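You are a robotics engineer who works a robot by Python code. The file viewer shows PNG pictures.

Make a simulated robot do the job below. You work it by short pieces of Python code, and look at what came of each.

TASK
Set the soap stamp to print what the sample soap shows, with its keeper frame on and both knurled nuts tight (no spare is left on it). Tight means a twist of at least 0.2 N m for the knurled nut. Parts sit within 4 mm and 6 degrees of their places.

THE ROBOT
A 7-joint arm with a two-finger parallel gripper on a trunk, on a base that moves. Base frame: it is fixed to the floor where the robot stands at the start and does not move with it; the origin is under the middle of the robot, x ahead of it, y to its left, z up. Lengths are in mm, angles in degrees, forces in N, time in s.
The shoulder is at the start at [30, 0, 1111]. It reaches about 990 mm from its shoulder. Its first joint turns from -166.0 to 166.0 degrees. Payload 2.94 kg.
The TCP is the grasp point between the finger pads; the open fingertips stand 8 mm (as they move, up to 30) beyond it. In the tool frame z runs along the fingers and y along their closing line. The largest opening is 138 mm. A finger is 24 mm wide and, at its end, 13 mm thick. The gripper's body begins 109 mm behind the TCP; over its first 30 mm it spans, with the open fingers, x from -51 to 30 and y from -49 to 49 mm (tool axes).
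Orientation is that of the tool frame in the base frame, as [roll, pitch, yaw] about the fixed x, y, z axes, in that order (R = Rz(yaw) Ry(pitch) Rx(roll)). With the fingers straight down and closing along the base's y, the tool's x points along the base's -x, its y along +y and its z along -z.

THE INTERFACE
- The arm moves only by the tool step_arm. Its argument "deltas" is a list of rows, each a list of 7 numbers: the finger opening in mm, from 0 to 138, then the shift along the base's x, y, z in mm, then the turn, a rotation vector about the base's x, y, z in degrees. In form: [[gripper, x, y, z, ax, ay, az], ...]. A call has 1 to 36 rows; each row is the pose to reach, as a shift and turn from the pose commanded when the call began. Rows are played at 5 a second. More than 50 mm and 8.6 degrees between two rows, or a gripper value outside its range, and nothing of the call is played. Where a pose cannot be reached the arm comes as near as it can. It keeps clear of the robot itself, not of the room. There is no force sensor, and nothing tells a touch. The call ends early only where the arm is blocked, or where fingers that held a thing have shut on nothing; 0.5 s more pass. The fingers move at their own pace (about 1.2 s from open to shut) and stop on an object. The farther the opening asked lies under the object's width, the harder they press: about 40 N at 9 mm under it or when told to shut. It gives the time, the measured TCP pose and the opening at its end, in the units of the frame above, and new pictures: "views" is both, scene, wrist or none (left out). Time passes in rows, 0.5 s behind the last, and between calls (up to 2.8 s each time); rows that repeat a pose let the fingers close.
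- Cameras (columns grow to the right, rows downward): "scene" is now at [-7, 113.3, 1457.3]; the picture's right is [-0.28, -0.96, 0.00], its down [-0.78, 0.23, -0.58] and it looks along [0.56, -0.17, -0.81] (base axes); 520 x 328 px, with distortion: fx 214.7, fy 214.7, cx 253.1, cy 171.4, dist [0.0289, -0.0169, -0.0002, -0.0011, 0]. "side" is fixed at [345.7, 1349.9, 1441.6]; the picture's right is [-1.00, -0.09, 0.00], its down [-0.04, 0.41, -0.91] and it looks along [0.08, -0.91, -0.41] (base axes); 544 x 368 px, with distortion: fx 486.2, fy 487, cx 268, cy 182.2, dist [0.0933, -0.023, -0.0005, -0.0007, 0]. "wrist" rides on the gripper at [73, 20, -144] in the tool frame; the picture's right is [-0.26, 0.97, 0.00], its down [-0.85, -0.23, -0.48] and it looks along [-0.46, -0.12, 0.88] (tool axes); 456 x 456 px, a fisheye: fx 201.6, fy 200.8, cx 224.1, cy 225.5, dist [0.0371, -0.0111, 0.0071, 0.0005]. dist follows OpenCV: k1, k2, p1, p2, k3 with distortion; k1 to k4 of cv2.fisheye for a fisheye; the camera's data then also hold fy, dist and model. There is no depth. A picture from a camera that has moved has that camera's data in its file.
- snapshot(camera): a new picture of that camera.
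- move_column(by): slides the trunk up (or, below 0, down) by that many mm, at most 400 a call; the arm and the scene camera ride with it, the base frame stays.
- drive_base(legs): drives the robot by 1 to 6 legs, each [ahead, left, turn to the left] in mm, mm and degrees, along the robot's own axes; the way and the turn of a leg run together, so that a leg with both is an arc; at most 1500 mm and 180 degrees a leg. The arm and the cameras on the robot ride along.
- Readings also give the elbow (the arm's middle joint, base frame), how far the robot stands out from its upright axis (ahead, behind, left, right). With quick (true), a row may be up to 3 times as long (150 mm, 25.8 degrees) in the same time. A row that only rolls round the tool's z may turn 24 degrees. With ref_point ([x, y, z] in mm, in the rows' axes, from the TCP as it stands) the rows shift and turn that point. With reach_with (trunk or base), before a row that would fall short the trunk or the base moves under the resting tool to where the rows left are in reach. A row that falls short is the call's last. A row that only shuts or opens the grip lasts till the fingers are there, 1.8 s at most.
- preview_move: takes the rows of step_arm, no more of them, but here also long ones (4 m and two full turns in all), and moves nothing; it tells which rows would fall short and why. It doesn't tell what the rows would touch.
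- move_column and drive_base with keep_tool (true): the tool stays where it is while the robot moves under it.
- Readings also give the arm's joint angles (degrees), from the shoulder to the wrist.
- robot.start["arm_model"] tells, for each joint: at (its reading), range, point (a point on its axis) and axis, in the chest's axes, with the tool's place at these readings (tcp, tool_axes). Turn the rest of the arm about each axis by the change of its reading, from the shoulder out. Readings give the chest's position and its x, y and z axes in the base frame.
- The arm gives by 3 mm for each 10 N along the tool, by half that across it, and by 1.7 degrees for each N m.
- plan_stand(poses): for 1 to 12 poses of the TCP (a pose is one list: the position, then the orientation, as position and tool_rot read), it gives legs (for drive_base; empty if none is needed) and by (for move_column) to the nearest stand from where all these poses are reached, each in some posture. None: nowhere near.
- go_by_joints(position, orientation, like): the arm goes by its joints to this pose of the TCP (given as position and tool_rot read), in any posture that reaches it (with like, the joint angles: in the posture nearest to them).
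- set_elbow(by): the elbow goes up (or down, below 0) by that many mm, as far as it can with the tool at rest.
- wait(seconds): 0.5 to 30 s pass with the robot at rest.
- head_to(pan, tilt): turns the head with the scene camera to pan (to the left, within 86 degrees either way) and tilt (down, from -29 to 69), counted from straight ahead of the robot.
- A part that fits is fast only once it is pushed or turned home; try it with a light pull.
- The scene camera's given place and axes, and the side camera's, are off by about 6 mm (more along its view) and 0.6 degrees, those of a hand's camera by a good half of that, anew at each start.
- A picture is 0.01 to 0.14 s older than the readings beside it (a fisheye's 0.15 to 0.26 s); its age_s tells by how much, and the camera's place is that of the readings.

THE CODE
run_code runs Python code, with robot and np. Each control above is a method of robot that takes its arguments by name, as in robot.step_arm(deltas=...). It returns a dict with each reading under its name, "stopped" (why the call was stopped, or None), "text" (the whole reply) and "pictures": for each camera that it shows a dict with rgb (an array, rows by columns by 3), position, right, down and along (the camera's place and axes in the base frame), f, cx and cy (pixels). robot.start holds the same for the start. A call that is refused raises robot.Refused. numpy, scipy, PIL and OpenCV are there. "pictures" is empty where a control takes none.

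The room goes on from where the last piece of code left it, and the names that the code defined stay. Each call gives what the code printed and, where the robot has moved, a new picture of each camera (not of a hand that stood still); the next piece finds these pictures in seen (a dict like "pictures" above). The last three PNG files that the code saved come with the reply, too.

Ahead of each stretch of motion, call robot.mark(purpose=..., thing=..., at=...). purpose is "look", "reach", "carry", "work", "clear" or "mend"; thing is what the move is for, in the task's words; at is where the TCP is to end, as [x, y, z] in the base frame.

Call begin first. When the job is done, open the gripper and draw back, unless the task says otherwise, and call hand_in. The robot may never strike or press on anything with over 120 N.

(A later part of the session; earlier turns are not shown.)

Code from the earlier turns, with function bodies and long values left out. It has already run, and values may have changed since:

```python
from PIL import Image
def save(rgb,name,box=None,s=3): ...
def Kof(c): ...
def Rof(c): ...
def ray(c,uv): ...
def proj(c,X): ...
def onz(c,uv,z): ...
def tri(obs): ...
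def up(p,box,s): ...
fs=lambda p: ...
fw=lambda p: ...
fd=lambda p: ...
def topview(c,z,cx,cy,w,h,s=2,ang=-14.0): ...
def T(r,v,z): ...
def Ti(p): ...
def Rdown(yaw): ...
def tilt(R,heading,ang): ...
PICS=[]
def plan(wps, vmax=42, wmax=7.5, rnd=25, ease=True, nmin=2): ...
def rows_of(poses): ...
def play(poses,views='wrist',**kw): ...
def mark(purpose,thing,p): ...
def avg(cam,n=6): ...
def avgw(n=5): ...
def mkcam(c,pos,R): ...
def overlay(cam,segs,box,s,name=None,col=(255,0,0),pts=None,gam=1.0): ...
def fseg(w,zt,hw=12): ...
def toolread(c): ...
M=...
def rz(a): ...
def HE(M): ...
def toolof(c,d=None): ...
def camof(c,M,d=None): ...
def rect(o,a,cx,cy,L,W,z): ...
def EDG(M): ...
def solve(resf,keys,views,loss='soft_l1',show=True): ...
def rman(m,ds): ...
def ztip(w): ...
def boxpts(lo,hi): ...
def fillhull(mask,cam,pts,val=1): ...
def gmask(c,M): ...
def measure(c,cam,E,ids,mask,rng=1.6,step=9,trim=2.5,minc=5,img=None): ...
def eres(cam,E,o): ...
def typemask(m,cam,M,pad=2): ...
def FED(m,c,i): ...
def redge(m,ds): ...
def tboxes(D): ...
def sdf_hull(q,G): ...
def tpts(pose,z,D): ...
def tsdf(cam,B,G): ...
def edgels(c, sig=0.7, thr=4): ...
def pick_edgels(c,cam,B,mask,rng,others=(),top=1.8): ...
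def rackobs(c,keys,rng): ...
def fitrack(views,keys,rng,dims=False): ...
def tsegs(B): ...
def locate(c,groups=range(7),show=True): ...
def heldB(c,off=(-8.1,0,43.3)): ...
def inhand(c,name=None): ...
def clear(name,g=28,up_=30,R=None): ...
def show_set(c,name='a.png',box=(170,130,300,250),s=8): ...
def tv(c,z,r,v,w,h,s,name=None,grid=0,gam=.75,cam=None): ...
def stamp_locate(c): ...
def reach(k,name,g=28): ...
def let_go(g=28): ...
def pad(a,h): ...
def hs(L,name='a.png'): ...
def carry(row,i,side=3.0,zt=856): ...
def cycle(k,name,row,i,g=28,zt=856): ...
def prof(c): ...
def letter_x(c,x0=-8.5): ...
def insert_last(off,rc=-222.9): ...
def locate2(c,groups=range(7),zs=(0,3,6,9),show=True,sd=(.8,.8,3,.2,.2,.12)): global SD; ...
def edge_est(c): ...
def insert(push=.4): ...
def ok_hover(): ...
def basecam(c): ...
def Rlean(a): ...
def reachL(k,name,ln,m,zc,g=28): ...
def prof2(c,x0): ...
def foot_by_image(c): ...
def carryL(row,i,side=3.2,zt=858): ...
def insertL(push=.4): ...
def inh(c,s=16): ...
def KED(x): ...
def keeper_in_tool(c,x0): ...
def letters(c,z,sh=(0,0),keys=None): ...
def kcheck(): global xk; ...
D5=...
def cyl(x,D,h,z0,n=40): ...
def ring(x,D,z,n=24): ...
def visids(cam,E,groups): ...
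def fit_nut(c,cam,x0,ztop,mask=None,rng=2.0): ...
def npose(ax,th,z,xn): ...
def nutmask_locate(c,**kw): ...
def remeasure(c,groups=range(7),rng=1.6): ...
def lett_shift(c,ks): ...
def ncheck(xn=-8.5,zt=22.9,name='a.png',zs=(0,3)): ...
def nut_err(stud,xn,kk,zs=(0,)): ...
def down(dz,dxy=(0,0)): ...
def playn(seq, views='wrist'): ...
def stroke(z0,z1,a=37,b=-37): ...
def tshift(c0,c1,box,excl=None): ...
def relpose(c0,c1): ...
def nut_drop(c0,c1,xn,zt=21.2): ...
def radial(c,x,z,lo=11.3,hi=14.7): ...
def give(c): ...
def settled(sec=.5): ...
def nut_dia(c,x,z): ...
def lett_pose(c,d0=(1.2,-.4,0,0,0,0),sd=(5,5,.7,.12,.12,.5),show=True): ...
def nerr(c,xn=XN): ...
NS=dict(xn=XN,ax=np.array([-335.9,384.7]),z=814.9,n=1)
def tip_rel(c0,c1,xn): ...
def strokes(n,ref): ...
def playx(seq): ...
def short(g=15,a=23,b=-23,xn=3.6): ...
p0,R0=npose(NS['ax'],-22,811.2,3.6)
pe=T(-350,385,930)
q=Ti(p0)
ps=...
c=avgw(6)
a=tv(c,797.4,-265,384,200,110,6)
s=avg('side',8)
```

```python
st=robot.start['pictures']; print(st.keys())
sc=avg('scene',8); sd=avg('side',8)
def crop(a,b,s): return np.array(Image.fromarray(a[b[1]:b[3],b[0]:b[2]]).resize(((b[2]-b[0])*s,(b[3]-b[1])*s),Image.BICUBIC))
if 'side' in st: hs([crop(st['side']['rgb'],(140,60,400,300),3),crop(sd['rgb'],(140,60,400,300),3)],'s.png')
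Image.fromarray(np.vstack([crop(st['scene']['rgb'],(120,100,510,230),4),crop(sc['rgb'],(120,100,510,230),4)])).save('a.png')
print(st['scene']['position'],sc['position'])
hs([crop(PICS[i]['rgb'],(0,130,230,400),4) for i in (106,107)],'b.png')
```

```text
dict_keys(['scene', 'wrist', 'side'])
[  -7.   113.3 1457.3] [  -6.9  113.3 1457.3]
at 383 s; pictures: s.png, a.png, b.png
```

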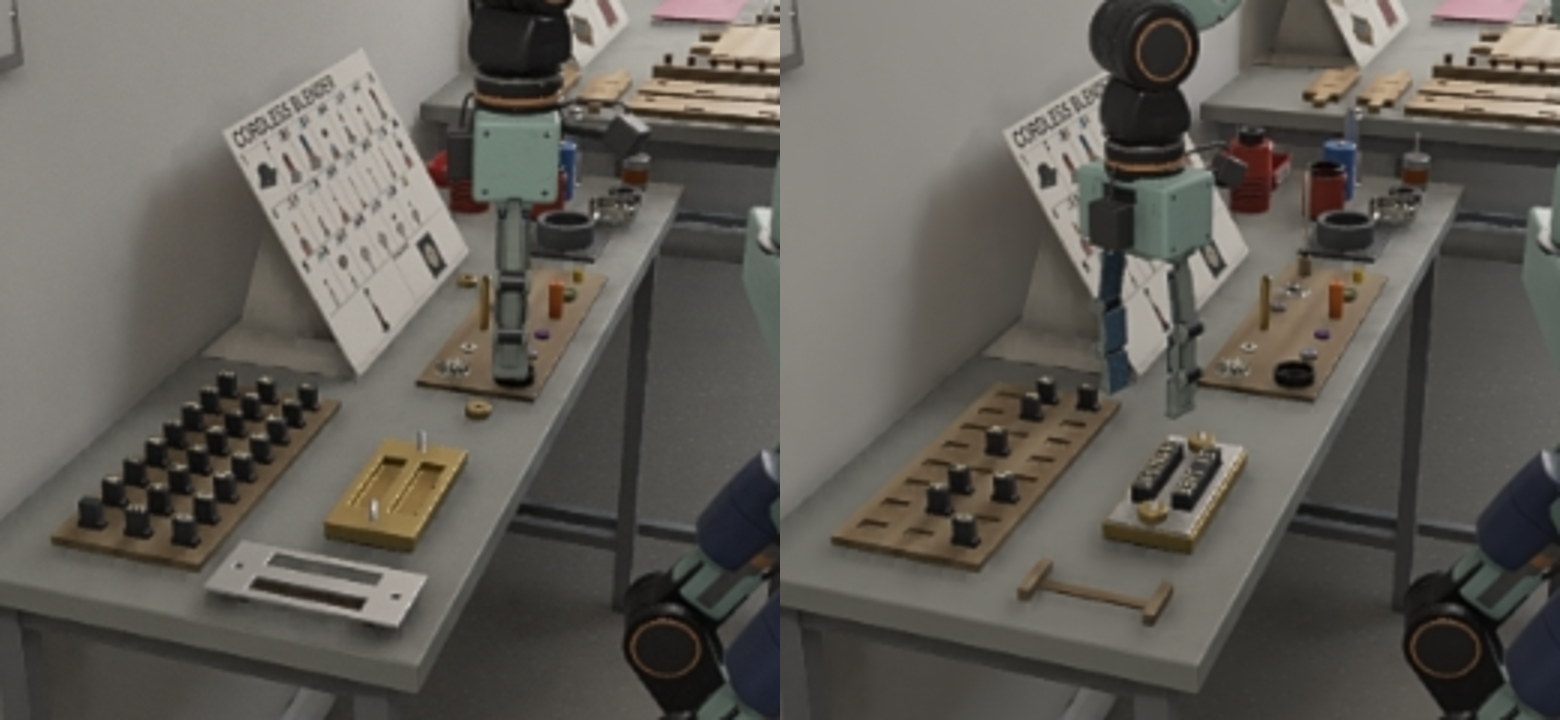

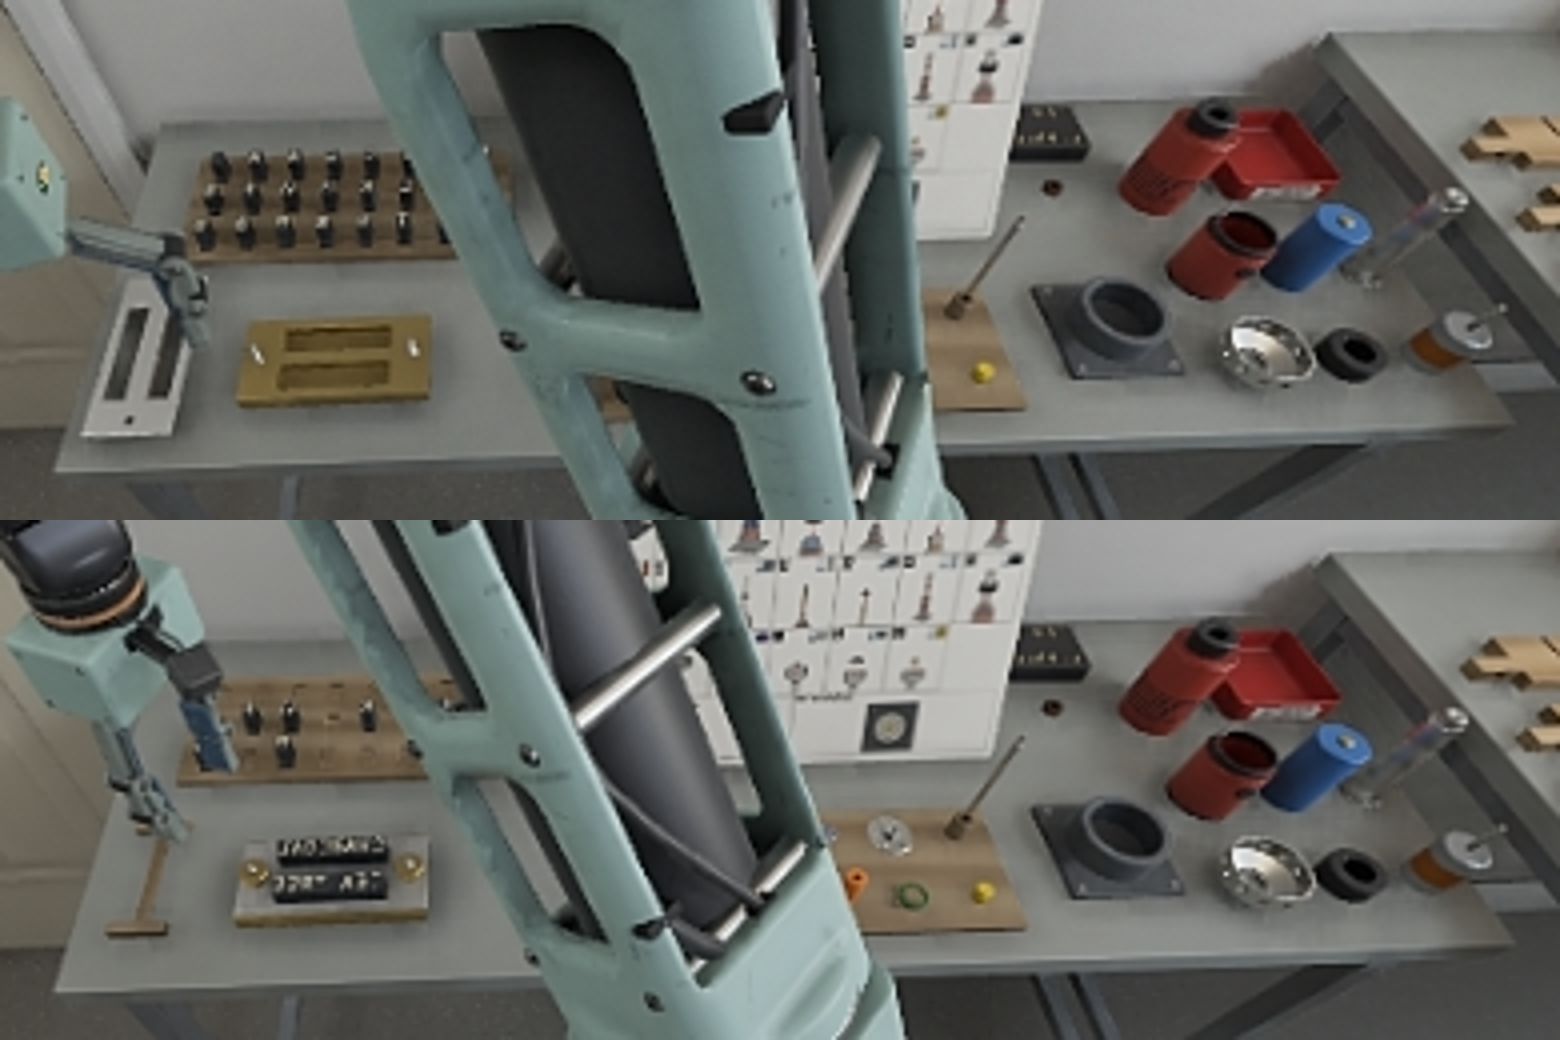

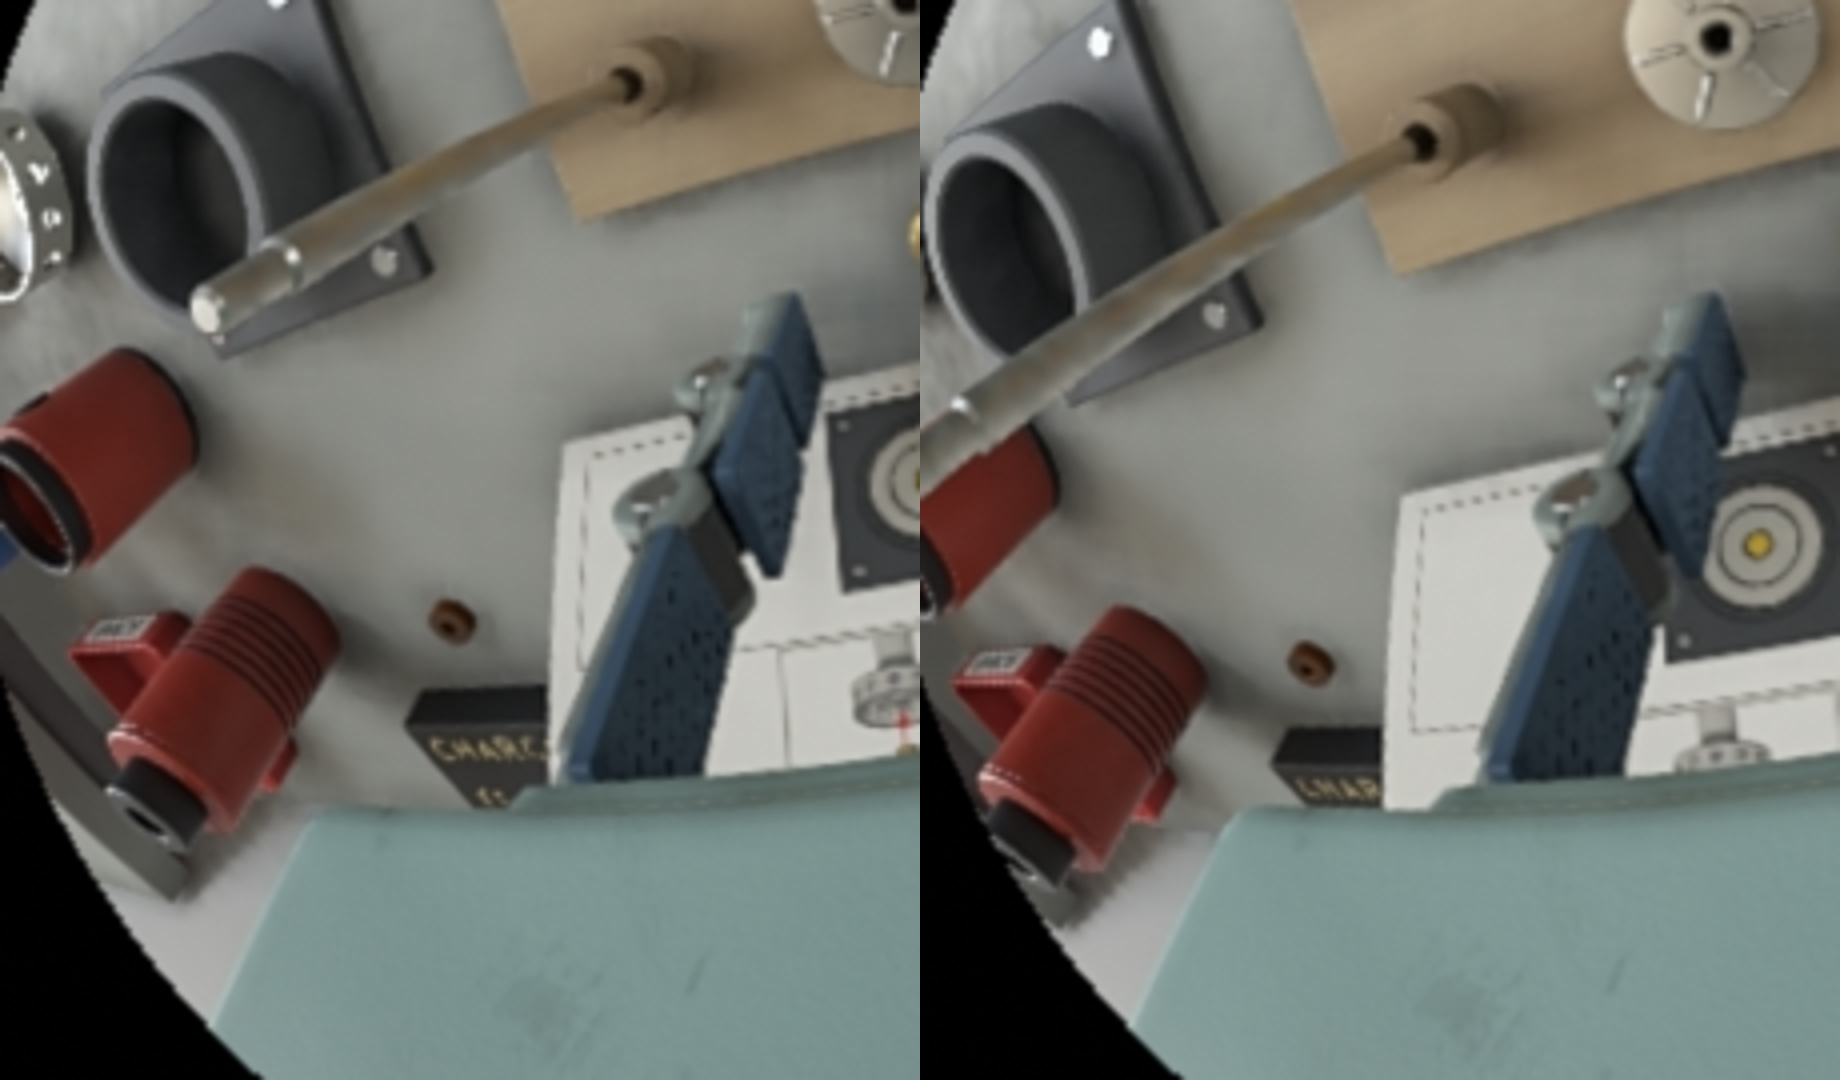

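Request:
hand_in()

```text
Handed in.
```

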